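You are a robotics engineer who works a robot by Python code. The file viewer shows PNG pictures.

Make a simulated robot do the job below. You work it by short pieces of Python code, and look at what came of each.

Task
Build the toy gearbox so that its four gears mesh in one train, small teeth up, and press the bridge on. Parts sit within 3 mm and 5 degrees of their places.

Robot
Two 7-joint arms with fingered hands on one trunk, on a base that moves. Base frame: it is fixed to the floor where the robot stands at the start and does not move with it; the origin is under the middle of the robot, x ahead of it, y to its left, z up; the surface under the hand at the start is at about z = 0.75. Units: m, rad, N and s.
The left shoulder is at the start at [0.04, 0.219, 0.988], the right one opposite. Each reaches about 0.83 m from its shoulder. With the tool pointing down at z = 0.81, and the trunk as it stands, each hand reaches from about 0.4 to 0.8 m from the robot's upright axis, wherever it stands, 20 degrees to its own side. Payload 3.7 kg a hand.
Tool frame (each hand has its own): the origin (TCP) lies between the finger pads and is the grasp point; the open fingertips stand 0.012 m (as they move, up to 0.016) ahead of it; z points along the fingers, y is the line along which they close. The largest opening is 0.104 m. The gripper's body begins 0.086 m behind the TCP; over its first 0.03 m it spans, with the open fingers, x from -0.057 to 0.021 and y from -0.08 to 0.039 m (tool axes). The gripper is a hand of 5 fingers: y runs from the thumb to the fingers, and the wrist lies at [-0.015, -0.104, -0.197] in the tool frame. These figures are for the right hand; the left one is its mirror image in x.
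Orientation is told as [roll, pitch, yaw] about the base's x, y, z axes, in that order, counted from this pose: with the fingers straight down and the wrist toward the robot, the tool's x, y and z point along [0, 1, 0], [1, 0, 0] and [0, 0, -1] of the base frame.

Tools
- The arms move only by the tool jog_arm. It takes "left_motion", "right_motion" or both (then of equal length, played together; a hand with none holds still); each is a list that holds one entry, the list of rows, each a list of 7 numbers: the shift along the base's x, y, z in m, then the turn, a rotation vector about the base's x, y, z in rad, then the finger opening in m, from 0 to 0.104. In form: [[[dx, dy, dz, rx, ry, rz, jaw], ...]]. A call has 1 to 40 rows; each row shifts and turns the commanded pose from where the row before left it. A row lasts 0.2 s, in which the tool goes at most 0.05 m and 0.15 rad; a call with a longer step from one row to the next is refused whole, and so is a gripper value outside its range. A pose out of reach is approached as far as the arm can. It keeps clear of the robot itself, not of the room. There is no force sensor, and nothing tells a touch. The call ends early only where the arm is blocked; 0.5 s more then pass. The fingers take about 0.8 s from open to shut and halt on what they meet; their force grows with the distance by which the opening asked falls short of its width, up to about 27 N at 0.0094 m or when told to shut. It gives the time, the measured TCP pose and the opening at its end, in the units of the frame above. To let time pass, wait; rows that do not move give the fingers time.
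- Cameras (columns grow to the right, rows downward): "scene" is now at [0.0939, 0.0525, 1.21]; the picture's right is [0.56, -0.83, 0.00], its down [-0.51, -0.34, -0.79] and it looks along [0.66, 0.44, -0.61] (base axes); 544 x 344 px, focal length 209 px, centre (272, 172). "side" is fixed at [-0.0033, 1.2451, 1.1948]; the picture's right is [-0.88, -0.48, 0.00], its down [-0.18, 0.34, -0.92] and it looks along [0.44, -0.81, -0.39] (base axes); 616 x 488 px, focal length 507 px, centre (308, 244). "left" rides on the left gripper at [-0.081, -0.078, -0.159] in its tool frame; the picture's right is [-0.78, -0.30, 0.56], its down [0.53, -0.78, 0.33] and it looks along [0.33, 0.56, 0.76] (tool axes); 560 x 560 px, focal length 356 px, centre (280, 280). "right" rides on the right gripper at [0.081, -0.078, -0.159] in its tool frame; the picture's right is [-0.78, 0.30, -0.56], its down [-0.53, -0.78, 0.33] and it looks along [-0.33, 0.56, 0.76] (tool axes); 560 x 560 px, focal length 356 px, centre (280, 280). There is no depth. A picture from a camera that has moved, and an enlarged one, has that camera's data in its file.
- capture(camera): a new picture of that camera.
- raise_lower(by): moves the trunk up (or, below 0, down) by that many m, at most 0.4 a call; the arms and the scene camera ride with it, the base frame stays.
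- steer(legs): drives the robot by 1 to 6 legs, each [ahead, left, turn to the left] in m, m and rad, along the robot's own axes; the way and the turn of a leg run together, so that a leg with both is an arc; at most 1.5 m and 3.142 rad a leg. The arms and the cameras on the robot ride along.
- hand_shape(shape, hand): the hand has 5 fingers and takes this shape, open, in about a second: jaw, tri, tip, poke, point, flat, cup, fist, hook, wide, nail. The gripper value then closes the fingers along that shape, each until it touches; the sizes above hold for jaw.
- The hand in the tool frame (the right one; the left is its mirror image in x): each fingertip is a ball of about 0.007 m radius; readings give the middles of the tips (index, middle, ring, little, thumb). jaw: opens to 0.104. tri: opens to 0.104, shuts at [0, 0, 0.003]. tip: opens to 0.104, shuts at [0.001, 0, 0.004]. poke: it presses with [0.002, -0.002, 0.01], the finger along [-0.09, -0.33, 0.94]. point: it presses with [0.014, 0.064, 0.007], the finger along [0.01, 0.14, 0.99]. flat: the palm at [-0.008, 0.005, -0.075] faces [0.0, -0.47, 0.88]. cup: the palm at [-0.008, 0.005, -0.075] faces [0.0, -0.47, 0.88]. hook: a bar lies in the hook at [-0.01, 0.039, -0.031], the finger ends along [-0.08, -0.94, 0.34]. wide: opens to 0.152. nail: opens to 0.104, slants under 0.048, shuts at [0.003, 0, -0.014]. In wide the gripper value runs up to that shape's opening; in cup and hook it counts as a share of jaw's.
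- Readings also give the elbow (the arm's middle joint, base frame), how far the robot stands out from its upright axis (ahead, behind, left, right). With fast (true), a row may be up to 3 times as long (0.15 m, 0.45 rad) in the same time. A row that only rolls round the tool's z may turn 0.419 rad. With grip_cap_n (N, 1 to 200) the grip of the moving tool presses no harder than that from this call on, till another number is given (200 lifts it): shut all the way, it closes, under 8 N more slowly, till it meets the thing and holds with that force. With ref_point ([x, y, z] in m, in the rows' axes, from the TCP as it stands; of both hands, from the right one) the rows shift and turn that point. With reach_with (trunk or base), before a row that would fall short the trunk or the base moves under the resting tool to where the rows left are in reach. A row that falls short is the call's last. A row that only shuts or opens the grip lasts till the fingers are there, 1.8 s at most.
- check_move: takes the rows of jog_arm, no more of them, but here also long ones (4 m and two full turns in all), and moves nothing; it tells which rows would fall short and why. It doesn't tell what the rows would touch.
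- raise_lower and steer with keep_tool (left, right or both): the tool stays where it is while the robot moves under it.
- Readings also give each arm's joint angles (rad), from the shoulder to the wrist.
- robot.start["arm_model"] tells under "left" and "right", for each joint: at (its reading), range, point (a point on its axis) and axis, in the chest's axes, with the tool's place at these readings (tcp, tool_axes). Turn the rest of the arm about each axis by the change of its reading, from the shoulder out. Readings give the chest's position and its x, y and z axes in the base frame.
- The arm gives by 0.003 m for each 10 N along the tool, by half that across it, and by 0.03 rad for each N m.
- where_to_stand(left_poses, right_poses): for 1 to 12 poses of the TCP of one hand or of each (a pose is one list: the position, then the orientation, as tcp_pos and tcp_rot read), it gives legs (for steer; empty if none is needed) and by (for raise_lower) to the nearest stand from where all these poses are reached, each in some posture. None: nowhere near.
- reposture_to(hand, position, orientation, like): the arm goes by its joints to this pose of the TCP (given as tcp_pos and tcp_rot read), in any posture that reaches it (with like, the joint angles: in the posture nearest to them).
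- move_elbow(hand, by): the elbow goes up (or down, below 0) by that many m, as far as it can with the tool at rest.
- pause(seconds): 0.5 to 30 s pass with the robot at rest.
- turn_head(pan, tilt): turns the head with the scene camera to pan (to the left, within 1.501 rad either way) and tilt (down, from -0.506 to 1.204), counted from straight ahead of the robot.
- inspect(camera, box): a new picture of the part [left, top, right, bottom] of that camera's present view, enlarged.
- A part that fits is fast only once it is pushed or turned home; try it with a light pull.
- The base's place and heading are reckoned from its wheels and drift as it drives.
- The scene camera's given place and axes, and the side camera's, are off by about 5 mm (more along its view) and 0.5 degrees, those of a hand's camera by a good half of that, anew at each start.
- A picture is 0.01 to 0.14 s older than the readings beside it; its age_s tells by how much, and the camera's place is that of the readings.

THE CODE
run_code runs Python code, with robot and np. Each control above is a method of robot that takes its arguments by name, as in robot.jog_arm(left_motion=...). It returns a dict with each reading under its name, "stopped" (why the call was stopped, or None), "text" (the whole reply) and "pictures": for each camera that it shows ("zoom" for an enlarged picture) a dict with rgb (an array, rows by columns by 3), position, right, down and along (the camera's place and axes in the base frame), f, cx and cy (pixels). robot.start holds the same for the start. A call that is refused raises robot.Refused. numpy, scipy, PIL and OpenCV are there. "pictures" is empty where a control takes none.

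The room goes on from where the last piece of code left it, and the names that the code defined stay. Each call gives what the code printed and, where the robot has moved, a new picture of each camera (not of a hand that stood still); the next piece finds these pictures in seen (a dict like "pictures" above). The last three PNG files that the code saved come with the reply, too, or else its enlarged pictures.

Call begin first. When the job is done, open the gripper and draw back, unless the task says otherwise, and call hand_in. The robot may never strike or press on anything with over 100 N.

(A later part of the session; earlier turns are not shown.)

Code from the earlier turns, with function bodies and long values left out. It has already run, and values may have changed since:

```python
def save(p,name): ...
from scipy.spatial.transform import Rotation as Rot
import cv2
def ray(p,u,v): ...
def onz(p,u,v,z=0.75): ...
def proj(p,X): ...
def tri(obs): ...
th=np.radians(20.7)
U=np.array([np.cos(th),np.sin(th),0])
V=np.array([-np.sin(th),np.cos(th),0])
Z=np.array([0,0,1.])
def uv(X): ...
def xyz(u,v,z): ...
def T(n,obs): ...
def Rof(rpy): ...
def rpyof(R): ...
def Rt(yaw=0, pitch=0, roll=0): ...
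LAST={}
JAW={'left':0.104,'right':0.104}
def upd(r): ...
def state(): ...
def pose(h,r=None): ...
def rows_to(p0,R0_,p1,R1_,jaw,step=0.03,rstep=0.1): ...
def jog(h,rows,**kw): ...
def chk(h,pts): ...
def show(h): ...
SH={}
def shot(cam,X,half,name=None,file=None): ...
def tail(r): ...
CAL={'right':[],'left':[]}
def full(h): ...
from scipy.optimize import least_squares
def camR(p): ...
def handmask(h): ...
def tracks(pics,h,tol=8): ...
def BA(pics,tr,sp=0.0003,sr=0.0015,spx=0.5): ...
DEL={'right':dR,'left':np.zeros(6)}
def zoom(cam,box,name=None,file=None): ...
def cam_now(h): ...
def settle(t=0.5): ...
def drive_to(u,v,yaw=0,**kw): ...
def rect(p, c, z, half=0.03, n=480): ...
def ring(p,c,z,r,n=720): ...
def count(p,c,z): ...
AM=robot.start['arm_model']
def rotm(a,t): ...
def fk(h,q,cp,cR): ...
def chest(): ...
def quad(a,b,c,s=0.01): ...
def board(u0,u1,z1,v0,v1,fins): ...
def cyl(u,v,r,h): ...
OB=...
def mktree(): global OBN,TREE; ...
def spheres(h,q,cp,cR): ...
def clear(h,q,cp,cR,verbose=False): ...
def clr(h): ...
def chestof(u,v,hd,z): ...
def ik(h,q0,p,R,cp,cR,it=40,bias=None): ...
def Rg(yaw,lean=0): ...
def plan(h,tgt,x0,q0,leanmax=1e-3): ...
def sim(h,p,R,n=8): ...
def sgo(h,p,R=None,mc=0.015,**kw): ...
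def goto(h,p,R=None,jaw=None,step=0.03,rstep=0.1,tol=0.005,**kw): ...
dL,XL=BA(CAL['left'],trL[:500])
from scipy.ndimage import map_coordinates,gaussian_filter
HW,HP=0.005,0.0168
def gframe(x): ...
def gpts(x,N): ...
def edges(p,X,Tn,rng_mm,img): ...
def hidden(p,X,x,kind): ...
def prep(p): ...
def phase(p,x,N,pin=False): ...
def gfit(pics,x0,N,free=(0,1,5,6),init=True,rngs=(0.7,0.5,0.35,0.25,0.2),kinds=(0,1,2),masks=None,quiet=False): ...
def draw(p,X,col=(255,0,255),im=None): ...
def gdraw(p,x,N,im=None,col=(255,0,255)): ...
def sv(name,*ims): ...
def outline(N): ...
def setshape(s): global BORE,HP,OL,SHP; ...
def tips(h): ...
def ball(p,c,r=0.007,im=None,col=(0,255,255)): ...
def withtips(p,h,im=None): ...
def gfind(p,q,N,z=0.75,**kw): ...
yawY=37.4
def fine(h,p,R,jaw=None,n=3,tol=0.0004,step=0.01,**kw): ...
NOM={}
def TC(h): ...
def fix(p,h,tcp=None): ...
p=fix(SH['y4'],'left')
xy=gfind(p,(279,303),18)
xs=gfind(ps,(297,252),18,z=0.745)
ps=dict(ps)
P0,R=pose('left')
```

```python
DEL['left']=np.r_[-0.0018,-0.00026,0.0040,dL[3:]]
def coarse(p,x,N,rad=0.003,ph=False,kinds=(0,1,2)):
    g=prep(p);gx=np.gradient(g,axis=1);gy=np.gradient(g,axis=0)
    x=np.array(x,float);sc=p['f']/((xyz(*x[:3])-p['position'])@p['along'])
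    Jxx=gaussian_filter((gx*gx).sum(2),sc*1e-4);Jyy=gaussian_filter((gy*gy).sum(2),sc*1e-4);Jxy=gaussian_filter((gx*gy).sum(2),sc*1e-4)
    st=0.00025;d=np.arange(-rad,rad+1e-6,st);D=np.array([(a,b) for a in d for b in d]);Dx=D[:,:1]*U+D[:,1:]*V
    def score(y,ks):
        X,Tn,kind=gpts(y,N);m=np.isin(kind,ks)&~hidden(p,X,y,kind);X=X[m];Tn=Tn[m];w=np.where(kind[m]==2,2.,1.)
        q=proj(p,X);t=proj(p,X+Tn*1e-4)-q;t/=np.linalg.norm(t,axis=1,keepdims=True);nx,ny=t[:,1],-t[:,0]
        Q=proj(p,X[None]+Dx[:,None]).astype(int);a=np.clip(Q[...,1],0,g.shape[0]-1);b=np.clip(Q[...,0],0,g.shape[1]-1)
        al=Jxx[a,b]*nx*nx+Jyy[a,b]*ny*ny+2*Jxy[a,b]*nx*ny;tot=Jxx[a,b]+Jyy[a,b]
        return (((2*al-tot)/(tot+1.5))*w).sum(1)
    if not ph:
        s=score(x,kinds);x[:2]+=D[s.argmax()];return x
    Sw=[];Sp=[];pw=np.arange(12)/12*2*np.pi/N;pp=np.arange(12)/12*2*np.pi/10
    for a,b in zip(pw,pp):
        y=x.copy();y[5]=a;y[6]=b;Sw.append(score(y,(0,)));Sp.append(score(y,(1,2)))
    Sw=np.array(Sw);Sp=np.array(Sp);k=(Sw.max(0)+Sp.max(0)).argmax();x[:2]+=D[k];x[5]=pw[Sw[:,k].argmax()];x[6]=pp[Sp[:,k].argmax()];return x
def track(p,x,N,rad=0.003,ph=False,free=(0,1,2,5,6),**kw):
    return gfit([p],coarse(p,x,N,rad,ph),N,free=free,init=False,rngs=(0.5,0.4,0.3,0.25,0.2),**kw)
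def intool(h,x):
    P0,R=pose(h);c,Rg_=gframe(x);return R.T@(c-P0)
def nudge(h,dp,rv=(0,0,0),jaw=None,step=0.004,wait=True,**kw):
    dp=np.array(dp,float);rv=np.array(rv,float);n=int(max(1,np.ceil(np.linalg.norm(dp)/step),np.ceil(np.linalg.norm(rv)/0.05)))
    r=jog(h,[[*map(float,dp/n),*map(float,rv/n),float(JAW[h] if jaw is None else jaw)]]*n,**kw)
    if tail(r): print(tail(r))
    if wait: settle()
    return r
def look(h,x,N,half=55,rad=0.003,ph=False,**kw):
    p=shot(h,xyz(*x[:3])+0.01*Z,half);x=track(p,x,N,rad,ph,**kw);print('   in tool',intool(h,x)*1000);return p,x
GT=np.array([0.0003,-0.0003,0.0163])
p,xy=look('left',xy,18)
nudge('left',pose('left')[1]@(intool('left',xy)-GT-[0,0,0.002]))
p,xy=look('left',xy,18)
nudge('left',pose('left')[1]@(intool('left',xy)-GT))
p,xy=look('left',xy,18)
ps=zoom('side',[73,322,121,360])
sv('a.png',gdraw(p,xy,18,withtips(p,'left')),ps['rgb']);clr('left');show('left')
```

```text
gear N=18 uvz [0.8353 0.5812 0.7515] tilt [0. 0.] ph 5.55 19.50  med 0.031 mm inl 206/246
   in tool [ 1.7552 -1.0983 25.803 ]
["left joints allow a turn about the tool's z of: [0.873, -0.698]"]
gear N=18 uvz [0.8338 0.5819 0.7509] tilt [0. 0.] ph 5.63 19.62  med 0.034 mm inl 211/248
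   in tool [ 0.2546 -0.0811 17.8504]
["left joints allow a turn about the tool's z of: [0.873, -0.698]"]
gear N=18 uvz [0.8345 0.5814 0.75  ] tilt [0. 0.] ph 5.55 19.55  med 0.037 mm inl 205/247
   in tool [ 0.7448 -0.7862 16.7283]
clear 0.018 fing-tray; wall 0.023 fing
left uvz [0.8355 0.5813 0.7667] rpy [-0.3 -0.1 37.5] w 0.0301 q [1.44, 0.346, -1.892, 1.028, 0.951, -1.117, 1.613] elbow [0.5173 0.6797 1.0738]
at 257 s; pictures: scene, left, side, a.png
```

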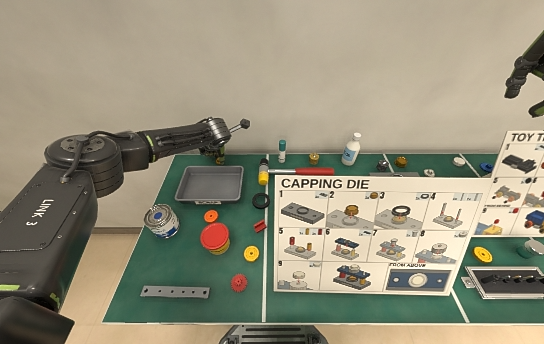

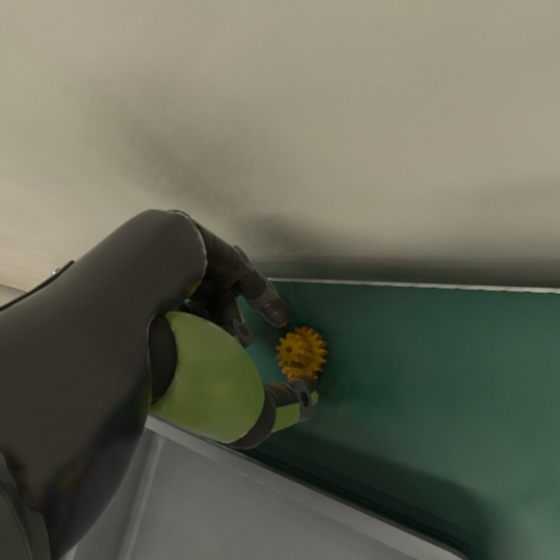

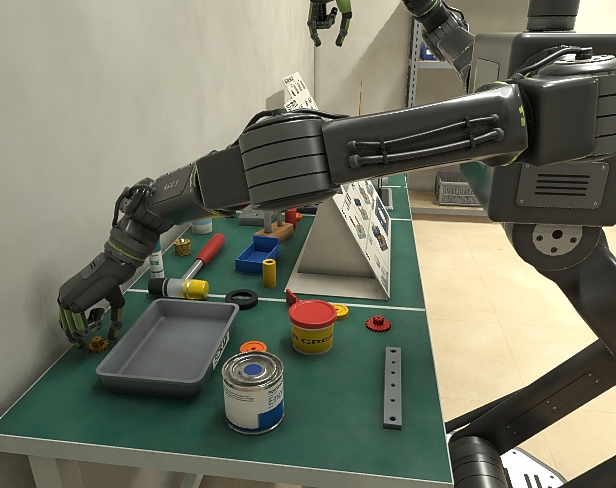

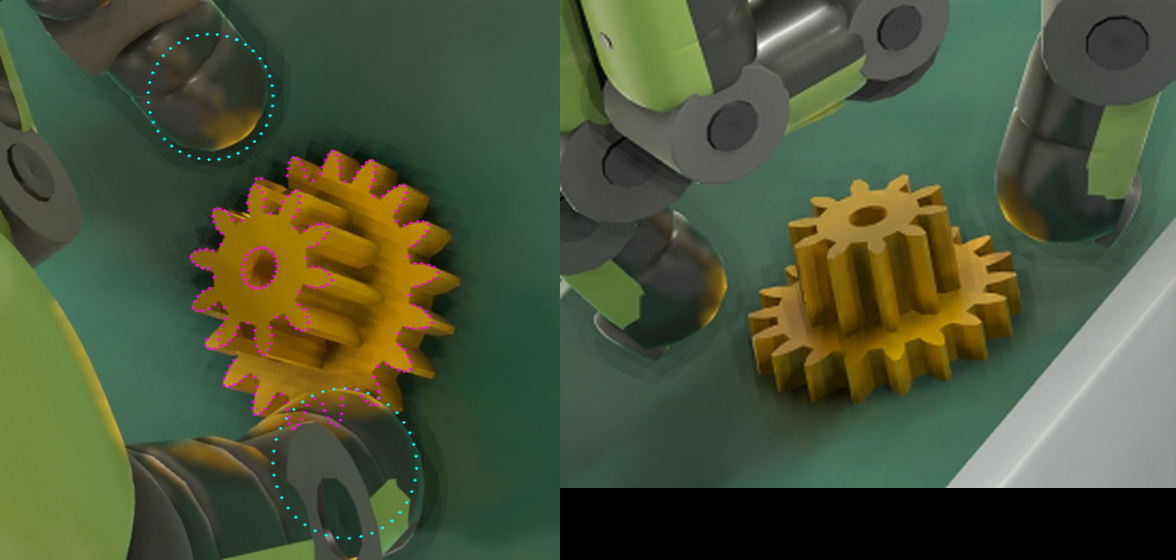

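```python
def tail(r):
    t=r['text'].split('\n'); return [l for l in t if ('short' in l or 'block' in l or 'stopp' in l)]
nudge('left',[0,0,-0.0005])
nudge('left',[0,0,0],jaw=0.022,grip_cap_n=10)
nudge('left',[0,0,0],jaw=0.0)
print(LAST['left_grip_width'],LAST['left_fingertips'])
p,xy=look('left',xy,18,free=range(7));ps=zoom('side',[73,322,121,360])
sv('a.png',gdraw(p,xy,18,withtips(p,'left')),ps['rgb'])
nudge('left',[0,0,0.012],step=0.003)
x=xy.copy();x[2]+=0.012
p,xy=look('left',x,18,free=range(7));ps=zoom('side',[73,316,121,354])
sv('b.png',gdraw(p,xy,18,withtips(p,'left')),ps['rgb']);print(LAST['left_grip_width'])
```

```text
0.0136 [[-0.0008, 0.013, 0.004], [0.0085, -0.004, -0.0566], [0.0245, -0.0079, -0.0635], [0.0352, -0.0066, -0.0697], [0.0001, -0.0127, 0.0028]]
gear N=18 uvz [0.8352 0.5808 0.7515] tilt [-2.5  1. ] ph 4.60 18.42  med 0.039 mm inl 170/212
   in tool [ 0.3368 -0.1522 15.2904]
gear N=18 uvz [0.8343 0.581  0.7628] tilt [-2.6  0.8] ph 4.54 18.56  med 0.044 mm inl 161/210
   in tool [ 0.473   0.0369 15.6292]
0.0136
at 264 s; pictures: scene, left, side, a.png, b.png
```

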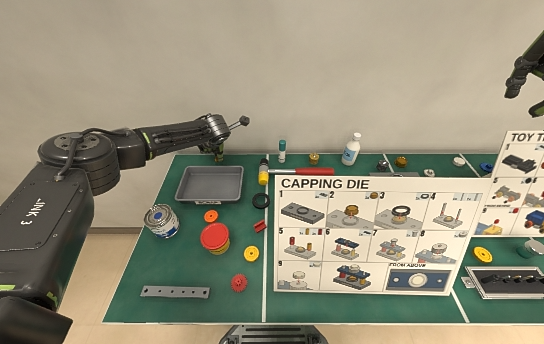

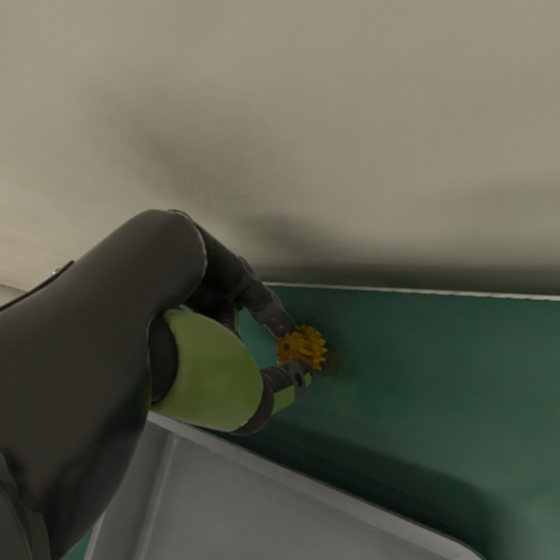

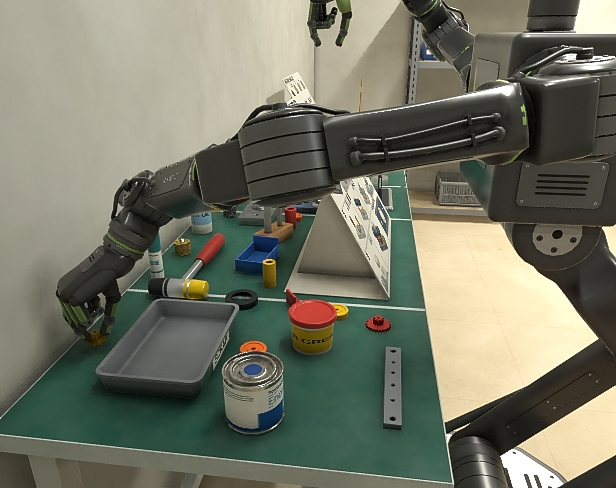

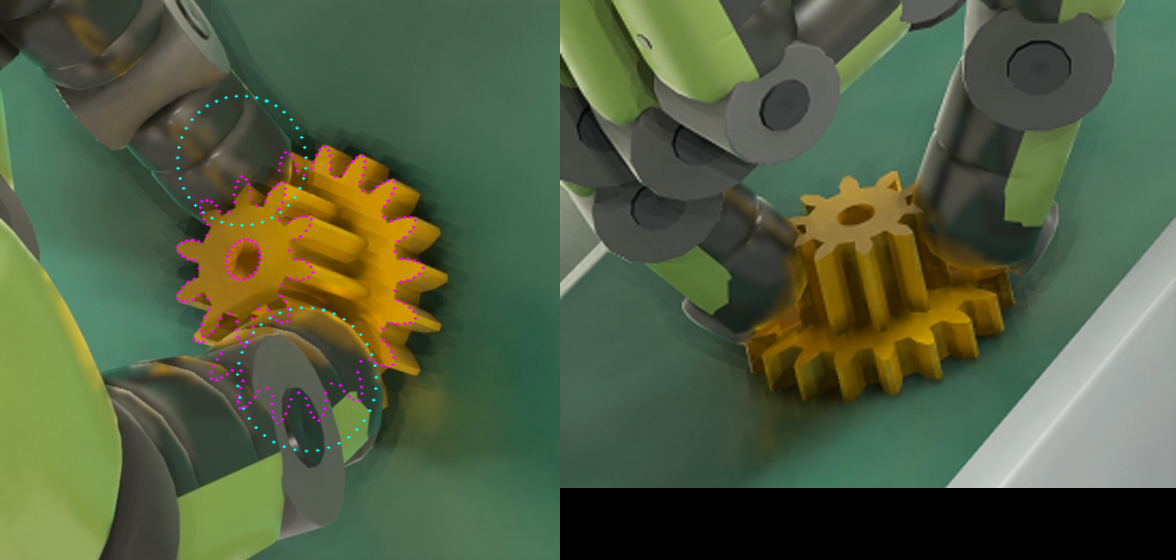

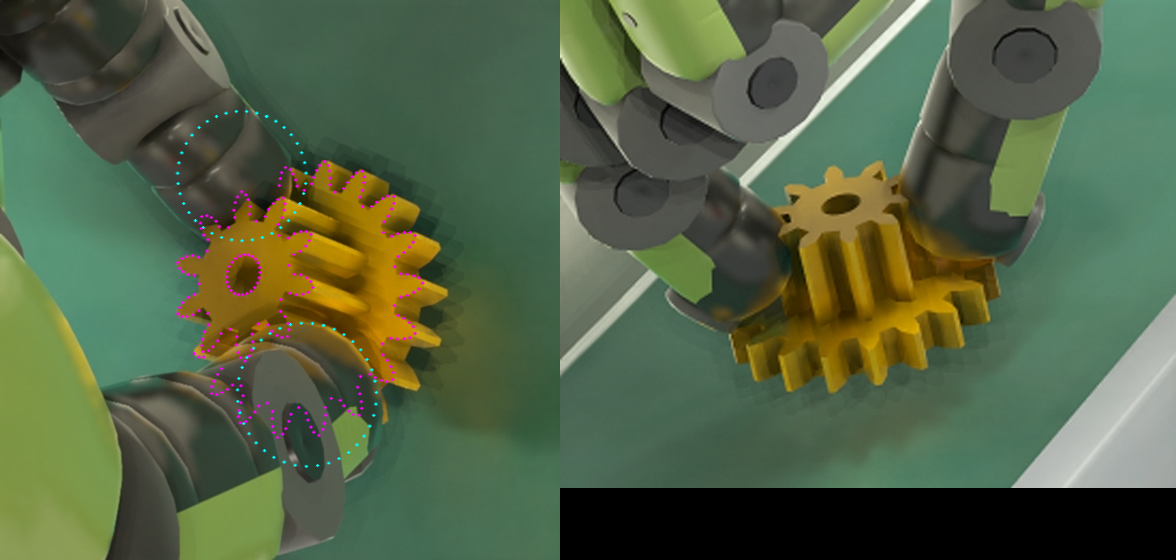

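```python
def held(h,x):
    P0,R=pose(h);c,Rg_=gframe(x)
    return R.T@(c-P0),R.T@Rg_@Rot.from_euler('z',x[5]).as_matrix(),x[6]-x[5]
def unheld(h,H,tcp=None):
    P0,R=tcp or pose(h);c=P0+R@H[0];M=Rot.from_euler('z',-th).as_matrix()@R@H[1]
    n=M[:,2];ax=np.cross([0,0,1],n);s=np.linalg.norm(ax);rv=ax/max(s,1e-9)*np.arctan2(s,n[2])
    M2=Rot.from_rotvec(rv).as_matrix().T@M;ph=np.arctan2(M2[1,0],M2[0,0])
    return np.r_[uv(c),rv[:2],ph,ph+H[2]]
HY=held('left',xy)
sgo('left',xyz(0.82,0.58,0.86),step=0.015,mc=0.012)
sgo('left',xyz(0.66,0.58,1.0),Rt(0),step=0.025)
drive_to(-0.15,0.36)
drive_to(-0.15,-0.40)
show('left');show('right');print(LAST['chest position'])
p,x=look('left',unheld('left',HY),18,free=range(7),rad=0.001)
```

```text
base [-0.1519  0.3633  0.    ] 1.7026497896151884 None []
base [-0.1533 -0.417   0.    ] 1.4161708920497766 None []
left uvz [ 0.326  -0.2021  1.0001] rpy [-0.2  0.2  0.5] w 0.0135 q [1.943, 0.972, -1.735, 2.059, 1.248, -1.293, 1.131] elbow [0.0576 0.0582 1.1837]
right uvz [ 0.2205 -0.7632  1.1759] rpy [ 0.2 -0.2  0.6] w 0.0295 q [2.44, 1.346, -1.566, 1.983, -1.443, 1.758, -2.477] elbow [-0.0415 -0.94    1.1839]
[0.0069, -0.4472, 1.116]
gear N=18 uvz [ 0.326  -0.2017  0.9845] tilt [-1.4  2.7] ph 7.43 17.20  med 0.050 mm inl 159/207
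   in tool [ 0.4872  0.0528 15.5609]
at 275 s; pictures: scene, right, left, side, 305_zoom.png
```

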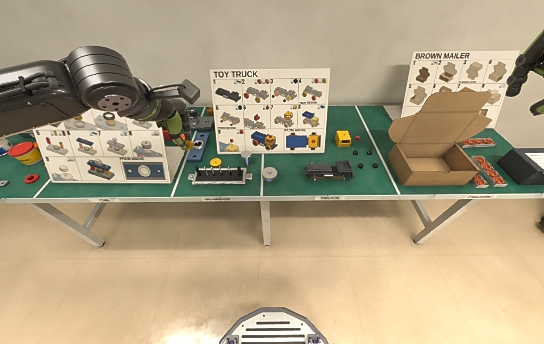

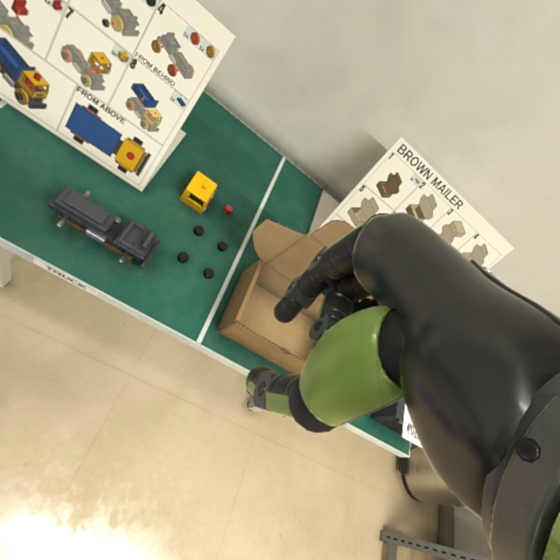

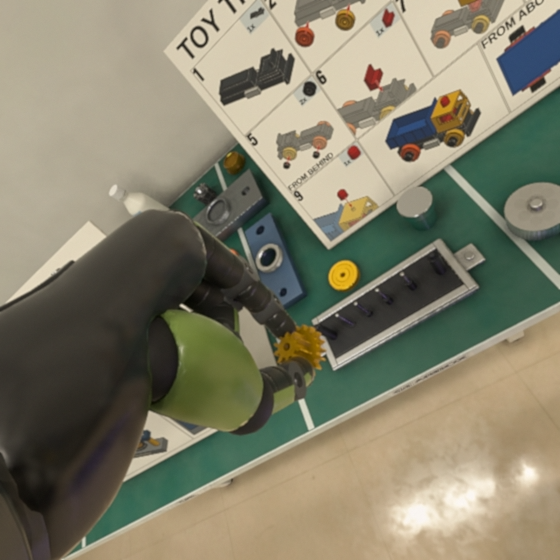

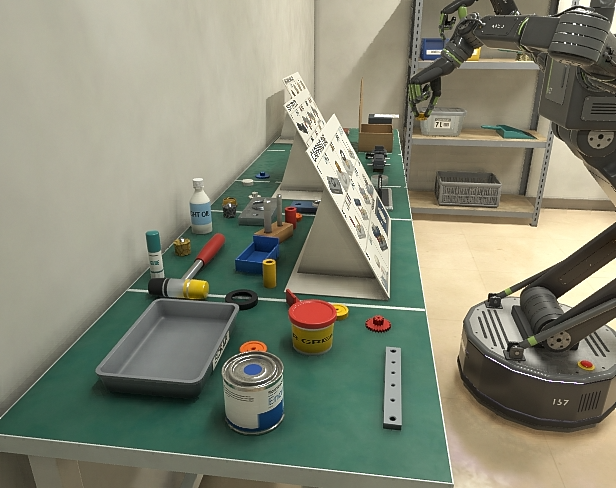

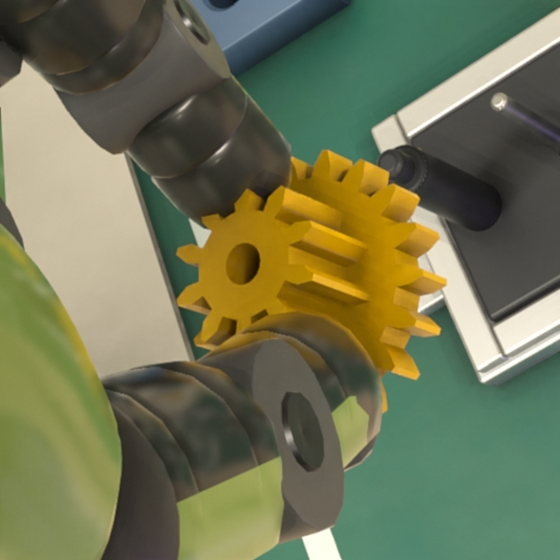

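```python
OB['box']=np.vstack([quad((0.38,-0.85,0.75),(0.38,-0.85,0.85),(0.6,-0.85,0.75)),quad((0.38,-0.85,0.85),(0.6,-0.85,0.85),(0.38,-1.15,0.85)),quad((0.58,-0.85,0.85),(0.62,-0.85,1.0),(0.58,-1.15,0.85))])
OB['toy']=quad((0.39,-0.52,0.80),(0.46,-0.52,0.80),(0.39,-0.70,0.80));mktree()
sgo('left',xyz(0.385,-0.17,0.85),Rt(0),step=0.02); settle()
pA=shot('left',xyz(0.416,-0.225,0.79),110,'pA','a.png')
def observer(h,camdes,tgt,pix,q0):
    rg=np.array(AM[h]['range']);t,Rc=TC(h);cp,cR=chest()
    def res(q):
        C,r,n,p,R=spheres(h,q,cp,cR);d,_=TREE.query(C);c=np.minimum(d-r,C[:,2]-r-0.79)
        cam=p+R@t;w=(R@Rc).T@(tgt-cam);w/=np.linalg.norm(w);wd=np.array([(pix[0]-280)/356,(pix[1]-280)/356,1]);wd/=np.linalg.norm(wd)
        return np.r_[(cam-camdes)*40,(w-wd)*8,np.exp(-c/0.02)*3,np.maximum(0,np.abs(q-rg.mean(1))-(np.ptp(rg,axis=1)/2-0.4))*4,(q[:3]-[1.4,0.9,-1.3])*0.15]
    s=least_squares(res,q0,bounds=(rg[:,0]+0.1,rg[:,1]-0.1));q=s.x;p,R,pts,ax=fk(h,q,cp,cR);e=rpyof(R);e[2]-=th
    print('cost %.2f'%s.cost,'q',q.round(2),'tcp',uv(p).round(3),np.degrees(e).round(0),'cam',uv(p+R@t).round(3),'elbow',uv(pts[3]).round(2),end=' ');clear(h,q,cp,cR,True);return q
for q0 in([1.5,1.0,-1.5,1.8,-1.6,1.2,-2.4],[1.5,1.0,-1.5,1.8,1.5,-1.2,0.5],[1.0,0.6,-0.8,1.8,-2.2,0.5,-2.0],[1.0,0.6,-0.8,1.8,0.8,-0.5,0.5]):
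    for cd in((0.36,-0.62,0.92),):
        observer('right',xyz(*cd),xyz(0.416,-0.225,0.795),(170,200),q0)
```

```text
cost 0.00 q [ 1.25  0.78 -1.41  1.64 -0.66  0.61  0.08] tcp [ 0.395 -0.428  0.955] [-85.  21. 139.] cam [ 0.36 -0.62  0.92] elbow [ 0.13 -0.84  1.04] clear 0.094 cam-toy; wall 0.469 fing
cost 0.00 q [ 1.23  0.68 -1.31  1.41  2.46 -0.75 -2.6 ] tcp [ 0.436 -0.438  0.941] [-69.  -1. 133.] cam [ 0.36 -0.62  0.92] elbow [ 0.15 -0.82  1.03] clear 0.095 cam-toy; wall 0.429 fing
cost 0.00 q [ 1.25  0.78 -1.41  1.64 -0.66  0.61  0.08] tcp [ 0.395 -0.428  0.955] [-85.  21. 139.] cam [ 0.36 -0.62  0.92] elbow [ 0.13 -0.84  1.04] clear 0.094 cam-toy; wall 0.469 fing
cost 0.00 q [ 1.23  0.68 -1.31  1.41  2.46 -0.75 -2.6 ] tcp [ 0.436 -0.438  0.941] [-69.  -1. 133.] cam [ 0.36 -0.62  0.92] elbow [ 0.15 -0.82  1.03] clear 0.095 cam-toy; wall 0.429 fing
at 278 s; pictures: scene, left, side, a.png
```

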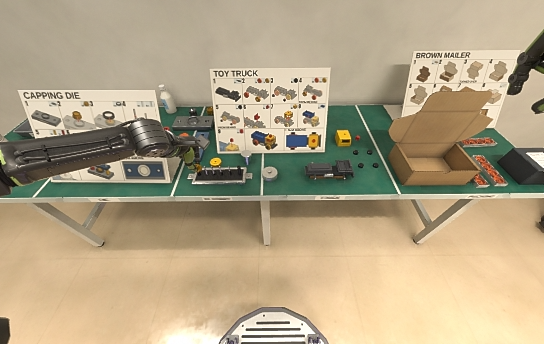

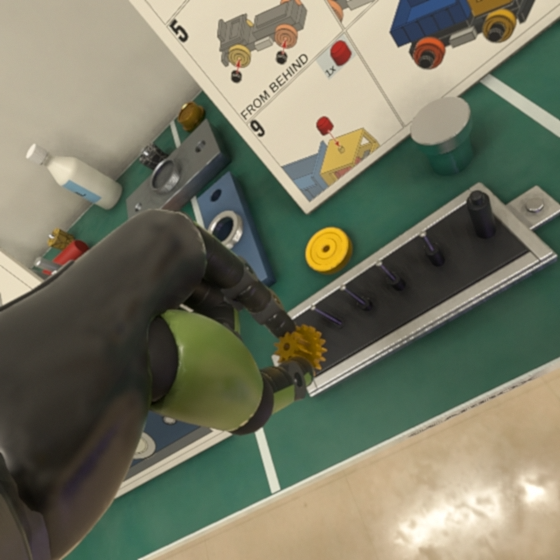

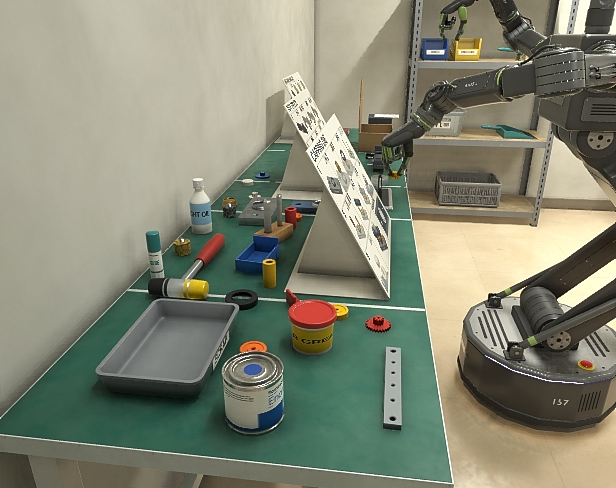

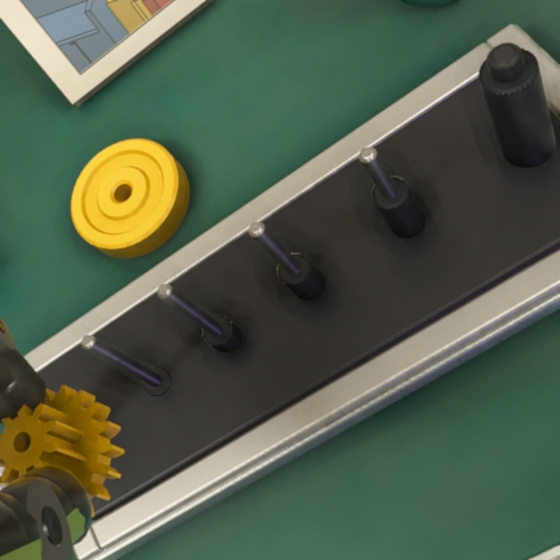

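```python
qO=observer('right',xyz(0.32,-0.65,0.90),xyz(0.416,-0.225,0.795),(170,200),[1.25,0.78,-1.41,1.64,-0.66,0.61,0.08])
pO,RO,_,_=fk('right',qO,*chest())
def repost(h,p,R,q):
    r=upd(robot.reposture_to(hand=h,position=[float(a) for a in p],orientation=[float(a) for a in rpyof(R)],like=[float(a) for a in q]));print(r['stopped'],tail(r));show(h)
p1=pO+xyz(-0.10,-0.10,0.17)
q1,e=ik('right',qO,p1,RO,*chest());print(q1,e)
repost('right',p1,RO,q1)
sgo('right',pO,RO,step=0.03);settle();show('right');clr('right')
pB=shot('right',xyz(0.416,-0.225,0.795),40,'pB','a.png')
```

```text
cost 0.00 q [ 1.22  0.87 -1.43  1.63 -0.45  0.57  0.3 ] tcp [ 0.406 -0.475  0.937] [-74.  -1. 129.] cam [ 0.32 -0.65  0.9 ] elbow [ 0.11 -0.86  1.04] clear 0.094 cam-toy; wall 0.461 fing
[ 1.6069  1.341  -1.4016  1.9978 -0.4324  0.7638  0.6887] 1.242875535808534e-06
None []
right uvz [ 0.3062 -0.575   1.1052] rpy [-74.1  -1.  129.2] w 0.0295 q [1.625, 1.349, -1.429, 1.993, -0.414, 0.768, 0.672] elbow [-0.0077 -0.9388  1.1242]
right uvz [ 0.4078 -0.475   0.9386] rpy [-74.5  -0.6 129.2] w 0.0295 q [1.234, 0.876, -1.443, 1.625, -0.419, 0.576, 0.271] elbow [ 0.106  -0.861   1.0443]
clear 0.096 cam-toy; wall 0.461 fing
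at 285 s; pictures: scene, right, side, a.png
```

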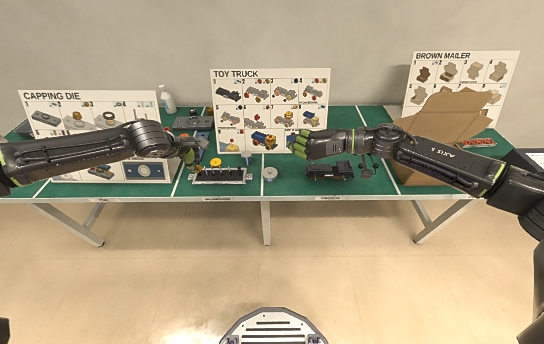

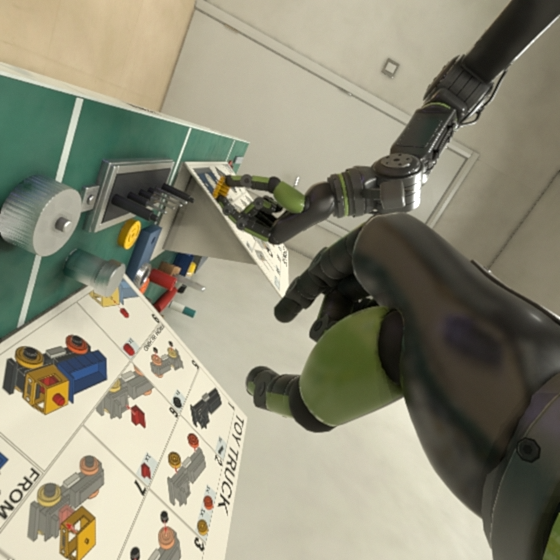

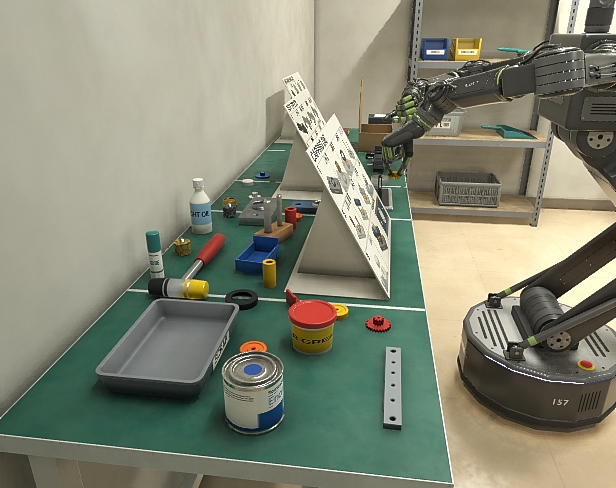

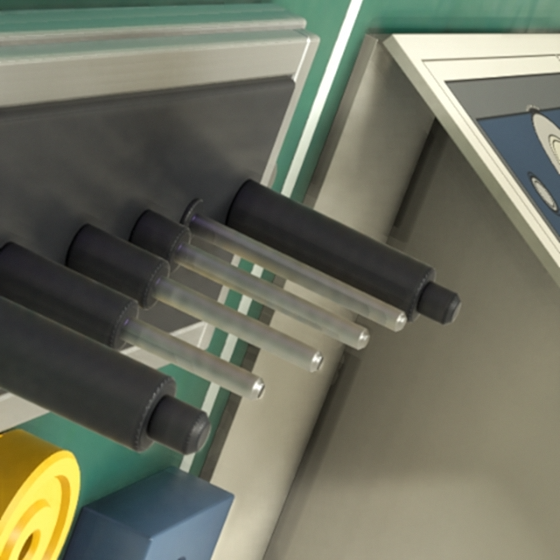

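```python
def upright(p,X,half,n=560):
    o=np.array(p['position']);a=np.asarray(X)-o;D=np.linalg.norm(a);a/=D;r=np.cross(a,Z);r/=np.linalg.norm(r);d=np.cross(a,r)
    f=n/2/(half/D);v=dict(position=o,right=r,down=d,along=a,f=f,cx=n/2,cy=n/2)
    i,j=np.meshgrid(np.arange(n)+.5,np.arange(n)+.5);W=o+a+((i-n/2)/f)[...,None]*r+((j-n/2)/f)[...,None]*d
    q=proj(p,W).astype(np.float32)-.5;v['rgb']=cv2.remap(np.asarray(p['rgb']).astype(np.uint8),q[...,0],q[...,1],cv2.INTER_CUBIC);return v
for nm,a,b in(('t1',(88,342),(401,322)),('t2',(164,291),(364,339)),('t3',(256,229),(318,363)),('t4',(368,154),(260,388)),('pR',(506,56),(201,433))): T(nm,[(pA,*a),(pB,*b)])
pA2=shot('left',xyz(0.416,-0.262,0.795),50,'pA2');pA1=shot('left',xyz(0.416,-0.198,0.79),45,'pA1')
sv('a.png',pA1['rgb'],pA2['rgb'])
```

```text
t1 [ 0.4581 -0.0151  0.8058] [ 0.4232 -0.176   0.8058] [array([-1.7, -3.4]), array([-0.5, -5.5])]
t2 [ 0.4672 -0.0378  0.8059] [ 0.4237 -0.2005  0.8059] [array([-1.7, -3.2]), array([-0.5, -5.3])]
t3 [ 0.4777 -0.0633  0.8061] [ 0.4244 -0.2281  0.8061] [array([-2. , -3.7]), array([-0.7, -6.2])]
t4 [ 0.4888 -0.0919  0.8064] [ 0.4248 -0.2588  0.8064] [array([-1.6, -2.9]), array([-0.7, -5. ])]
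pR [ 0.5015 -0.124   0.8093] [ 0.4253 -0.2933  0.8093] [array([-2. , -3.6]), array([-1.1, -6.3])]
at 285 s; pictures: a.png
```

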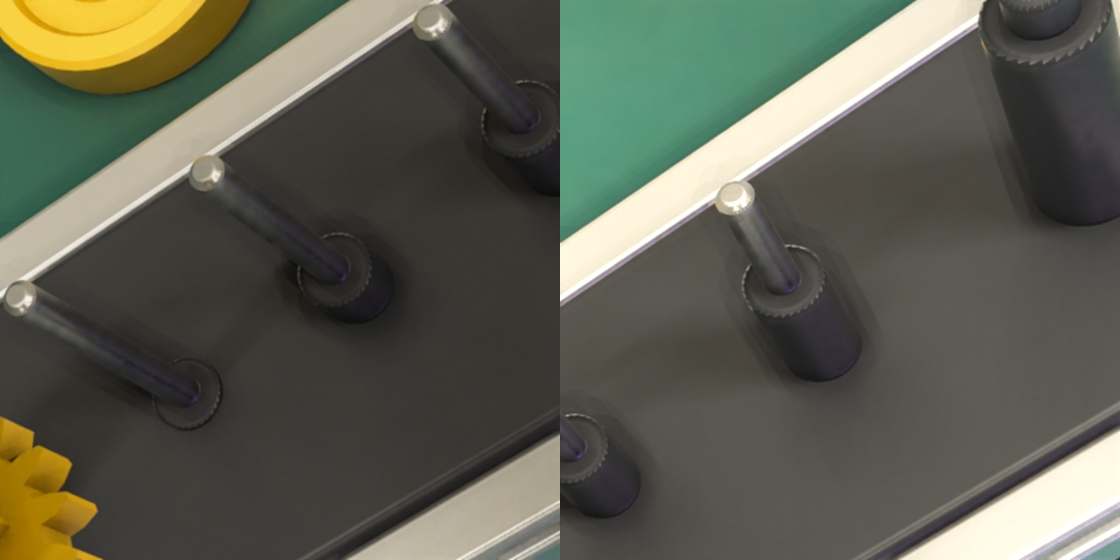

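```python
# base shape in mm: 0-4 places along the row (postL,p2,p3,p4,postR), 5 pin r, 6 tip r, 7 chamfer, 8 shoulder r, 9 first shoulder z, 10 step, 11 plate z, 12 post r, 13 post z, 14 peg r, 15 peg z
BS=np.array([27.6,-24.3,-51.6,-81.9,-116.3,1.8,1.05,0.75,4.0,-41.5,5.5,-42.5,6.0,-4.0,3.0,2.0])
BP=np.array([0.4232,-0.176,0.8058,np.radians(1.0)])
def rowpos(s,z,bp=None):
    bp=BP if bp is None else bp
    return xyz(bp[0]-np.sin(bp[3])*s/1000,bp[1]+np.cos(bp[3])*s/1000,bp[2]+z/1000)
def pinS(bs=None):
    bs=BS if bs is None else bs
    return [0,bs[1],bs[2],bs[3]]
def bcyl(bs):
    o=[]
    for k,s in enumerate(pinS(bs)):
        zs=bs[9]+k*bs[10];o+=[(s,bs[5],zs,-bs[7]),(s,bs[8],bs[11],zs)]
    for s in(bs[0],bs[4]): o+=[(s,bs[12],bs[11],bs[13]),(s,bs[14],bs[13],bs[15]-0.8)]
    return o
BC0=bcyl(BS)
def bpts(o,bp,bs):
    X=[];Tn=[]
    for (s,r,z0,z1),c0 in zip(bcyl(bs),BC0):
        c=rowpos(s,0,bp);d=(o-c)[:2];D=np.linalg.norm(d);a0=np.arctan2(d[1],d[0]);da=np.arccos(min(0.99,r/1000/D))
        n=int((c0[3]-c0[2])/1.5)
        def pt(a,r,z):
            a,z=np.broadcast_arrays(a,z);return c+np.c_[r*np.cos(a),r*np.sin(a),z]/1000
        if n>=2:
            zz=np.linspace(z0+0.8,z1-0.8,n)
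            for sg in(1,-1): X.append(pt(a0+sg*da,r,zz));Tn.append(np.tile(Z,(n,1)))
        rings=[]
        if c0[1]>3.5: rings=[(a0+np.linspace(-1.2,1.2,9),r,z0),(a0+np.pi+np.linspace(-1.3,1.3,10),r,z1)]
        elif c0[1]<2.5: rings=[(a0+np.pi+np.linspace(-1.0,1.0,5),bs[6],0),(a0+np.linspace(-1.2,1.2,7),r,z1),(a0+np.linspace(-1.2,1.2,6),r,z0)]
        for a,rr,z in rings: X.append(pt(a,rr,z));Tn.append(np.c_[-np.sin(a),np.cos(a),0*a])
    return np.vstack(X),np.vstack(Tn)
FS=[((0,0.014,0.004),.0075),((0,0.019,-0.002),.008),((0,0.024,-0.009),.009),((0,0.03,-0.018),.009),((0,0.035,-0.03),.01),((0,0.035,-0.045),.01),((0,-0.015,0.003),.009),((0,-0.017,-0.006),.009),((0,-0.019,-0.015),.0095),((0,-0.022,-0.027),.01),((0,-0.027,-0.04),.011),((0,-0.033,-0.06),.016),((0,-0.04,-0.08),.016)]+[((x,y,z),.011) for x in(0.012,0.028,0.043) for y,z in((0.025,-0.035),(0.01,-0.045))]
def occl(p,X,gears,skip=None,fingers=True):
    o=p['position'];d=o-X;d/=np.linalg.norm(d,axis=1,keepdims=True);m=np.zeros(len(X),bool)
    cy=[(rowpos(s,0),r/1000-0.0003,BP[2]+z0/1000,BP[2]+z1/1000-0.0003) for s,r,z0,z1 in bcyl(BS)]
    for k,(x,N) in enumerate(gears):
        if k!=skip: cy+=[(xyz(*x[:3]),0.00075*N+0.0016,x[2]-0.0005,x[2]+HW+0.0005),(xyz(*x[:3]),0.0091,x[2],x[2]+HP+0.0005)]
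    for c,r,z0,z1 in cy:
        e=(X-c)[:,:2];dd=d[:,:2];a=(dd*dd).sum(1);b=(e*dd).sum(1);disc=b*b-a*((e*e).sum(1)-r*r);sq=np.sqrt(np.maximum(disc,0))
        t0=np.maximum.reduce([(-b-sq)/a,(z0-X[:,2])/d[:,2],np.full(len(X),0.0003)]);t1=np.minimum((-b+sq)/a,(z1-X[:,2])/d[:,2]);m|=(disc>0)&(t1>t0)
    if fingers:
        P0,R=p.get('ltcp',pose('left'))
        for c,r in FS:
            e=P0+R@np.array(c)-X;t=(e*d).sum(1);m|=(t>0)&(np.linalg.norm(e-t[:,None]*d,axis=1)<r)
    if p.get('hand')=='left':
        q=proj(dict(p,f=356,cx=280,cy=280),X);poly=np.array([(0,280),(150,200),(205,210),(260,280),(250,330),(270,365),(275,420),(240,445),(160,420),(60,560),(0,560)],np.float32)
        m|=np.array([cv2.pointPolygonTest(poly,(float(a),float(b)),False)>0 for a,b in q])
    return m
def moved(p,w,piv):
    Rw=Rot.from_rotvec(w[3:]).as_matrix();q=dict(p)
    q['position']=piv+Rw@(p['position']-piv)+w[:3]
    for k in('right','down','along'): q[k]=Rw@p[k]
    if 'ltcp' in p and p.get('hand')=='left': q['ltcp']=(piv+Rw@(p['ltcp'][0]-piv)+w[:3],Rw@p['ltcp'][1])
    return q
def bcoarse(p,gears,rad=0.004):
    # shift across the view that best lays the model on the edges
    g=prep(p);gx=np.gradient(g,axis=1);gy=np.gradient(g,axis=0);X,Tn=bpts(p['position'],BP,BS);m=~occl(p,X,gears);X=X[m];Tn=Tn[m]
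    for k,(x,N) in enumerate(gears):
        if x[2]<BP[2]+(BS[9]+3*BS[10]+2)/1000 and k<len(gears)-1:
            A,B,kind=gpts(x,N);m=~hidden(p,A,x,kind)&~occl(p,A,gears,k)&(kind==2);X=np.vstack([X,A[m]]);Tn=np.vstack([Tn,B[m]])
    D=np.mean((X-p['position'])@p['along']);sc=p['f']/D
    J=[gaussian_filter(a.sum(2),sc*1.2e-4) for a in(gx*gx,gy*gy,gx*gy)]
    q=proj(p,X);t=proj(p,X+Tn*1e-4)-q;t/=np.linalg.norm(t,axis=1,keepdims=True);nx,ny=t[:,1],-t[:,0]
    d=np.arange(-rad,rad+1e-6,0.00025);S_=np.array([(a,b) for a in d for b in d]);Q=(q[None]+S_[:,None]*sc).astype(int)
    ins=(Q[...,0]>=0)&(Q[...,1]>=0)&(Q[...,0]<g.shape[1])&(Q[...,1]<g.shape[0]);a=np.clip(Q[...,1],0,g.shape[0]-1);b=np.clip(Q[...,0],0,g.shape[1]-1)
    al=J[0][a,b]*nx*nx+J[1][a,b]*ny*ny+2*J[2][a,b]*nx*ny;tot=J[0][a,b]+J[1][a,b]
    s=((2*al-tot)/(tot+1.5)*ins).sum(1);k=s.argmax();return -(S_[k,0]*p['right']+S_[k,1]*p['down'])
def tag(p): p['ltcp']=pose('left');prep(p);return p
pics=[tag(p) for p in(pA,pA1,pA2,pB)]
xh=unheld('left',HY);gears=[(xh,18)]
grp=[0,0,0,1];W=np.zeros((2,6));piv=rowpos(-40,-15)
W[1,:3]=bcoarse(pB,gears);W[0,:3]=bcoarse(pA,gears);print(W)
free=[0,1,2,4,5,6,7,8,9,10,11,12,13,14,15]
for rg in(1.0,0.7,0.5,0.4,0.3,0.25):
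    E=[]
    for p,g_ in zip(pics,grp):
        pm=moved(p,W[g_],piv);X,Tn=bpts(pm['position'],BP,BS);q,n,w,sc=edges(pm,X,Tn,rg,prep(p));E.append((q,n,w*~occl(pm,X,gears),sc))
    def res(z):
        bs=BS.copy();bs[free]+=z[12:];o=[]
        for p,g_,(q,n,w,sc) in zip(pics,grp,E):
            pm=moved(p,W[g_]+z[6*g_:6*g_+6]*1e-3,piv);o.append(((proj(pm,bpts(pm['position'],BP,bs)[0])-q)*n).sum(1)/sc*w)
        return np.concatenate(o+[((W.ravel()*1e3+z[:12])/np.tile([2,2,2,3,3,6],2))*0.03,(bs[free]-BS[free])*0.02])
    s=least_squares(res,np.zeros(12+len(free)),loss='cauchy',f_scale=rg/4,max_nfev=12);W+=s.x[:12].reshape(2,6)*1e-3;BS[free]+=s.x[12:]
    print(BS.round(2),np.median(np.abs(s.fun[s.fun!=0])).round(3))
print(W*1000)
def bdraw(p,gears,im=None):
    X,Tn=bpts(p['position'],BP,BS);return draw(p,X[~occl(p,X,gears)],(0,255,0),im)
sv('a.png',bdraw(moved(pA,W[0],piv),gears),bdraw(moved(pB,W[1],piv),gears))
sv('b.png',bdraw(moved(pA1,W[0],piv),gears),bdraw(moved(pA2,W[0],piv),gears))
```

```text
[[ 0.0002  0.0004  0.0004  0.      0.      0.    ]
 [-0.001   0.     -0.0008  0.      0.      0.    ]]
[  27.48  -24.09  -51.42  -81.9  -116.66    1.69    1.27    0.78    4.16  -41.42    5.64  -42.51    5.93   -3.97    3.24    0.41] 0.266
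[  27.93  -23.67  -51.25  -81.9  -116.76    1.7     1.63    0.81    4.18  -41.64    5.82  -42.78    5.93   -4.02    3.29   -0.1 ] 0.185
[  28.26  -23.51  -51.22  -81.9  -116.85    1.71    1.73    0.8     4.19  -41.63    5.87  -42.82    5.93   -4.01    3.34    0.52] 0.148
[  28.32  -23.48  -51.22  -81.9  -116.86    1.74    1.89    0.68    4.2   -41.56    5.91  -42.76    5.95   -3.93    3.31   -0.15] 0.129
[  28.43  -23.47  -51.21  -81.9  -116.87    1.76    1.94    0.53    4.19  -41.46    5.96  -42.66    5.96   -3.85    3.33   -0.28] 0.118
[  28.48  -23.48  -51.21  -81.9  -116.91    1.76    1.91    0.51    4.18  -41.47    6.06  -42.68    5.95   -3.83    3.34   -0.12] 0.103
[[-0.5988  0.1562  1.5399 -1.523  -2.341  -1.9944]
 [-0.7639 -3.0331  0.1192  2.7306 -5.0695 -3.3479]]
at 285 s; pictures: a.png, b.png
```

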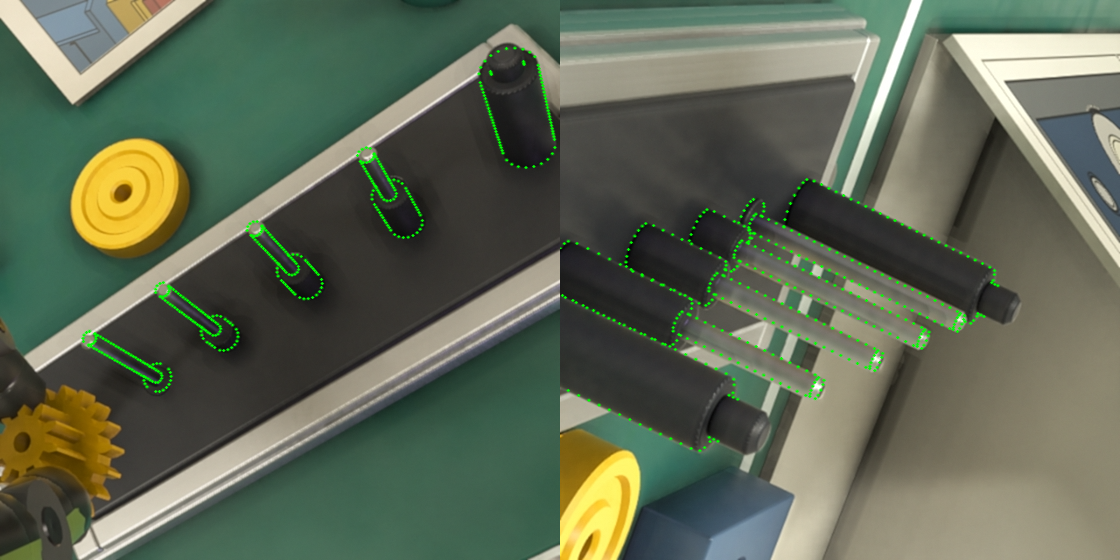

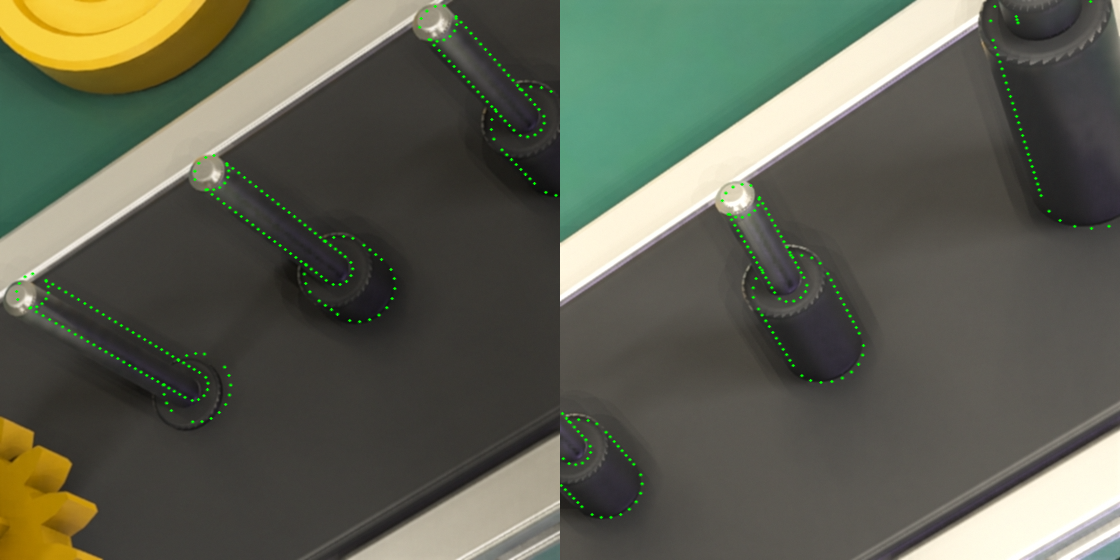

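```python
tp=[onz(pA1,19,298,0.8058),onz(pA1,205.5,172,0.8058),onz(pA1,432,20.5,0.8058),onz(pA2,175,195,0.8058)]
print([uv(t) for t in tp],[np.linalg.norm(tp[i]-tp[i+1])*1000 for i in range(3)])
def zof(p,q,c):
    o,d=ray(p,*q);t=((c-o)[:2]@d[:2])/(d[:2]@d[:2]);return (o+t*d-c)*1000
for p,q,c in((pA1,(188,394),tp[0]),(pA1,(333,270),tp[1]),(pA1,(522,119),tp[2]),(pA2,(224,280),tp[3]),(pA2,(258,340),tp[3])): print(zof(p,q,c))
pB1=shot('right',tp[1]+[0,0,-0.005],20,'pB1');pB2=shot('right',tp[0]+[0,0,-0.03],20,'pB2')
sv('a.png',upright(pB1,tp[1]+[0,0,-0.005],0.022)['rgb'],upright(pB2,tp[0]+[0,0,-0.03],0.022)['rgb'])
```

```text
[array([ 0.4229, -0.1752,  0.8058]), array([ 0.4237, -0.1997,  0.8058]), array([ 0.4244, -0.2274,  0.8058]), array([ 0.4252, -0.258 ,  0.8058])] [np.float64(24.53324644995449), np.float64(27.663251957256918), np.float64(30.687459892923393)]
[  0.0385  -0.0289 -42.4122]
[ -0.0827   0.0877 -35.2482]
[ -0.0555   0.0939 -28.9531]
[ -0.0079   0.0287 -22.4607]
[ -0.0296   0.1072 -40.5343]
at 285 s; pictures: a.png
```

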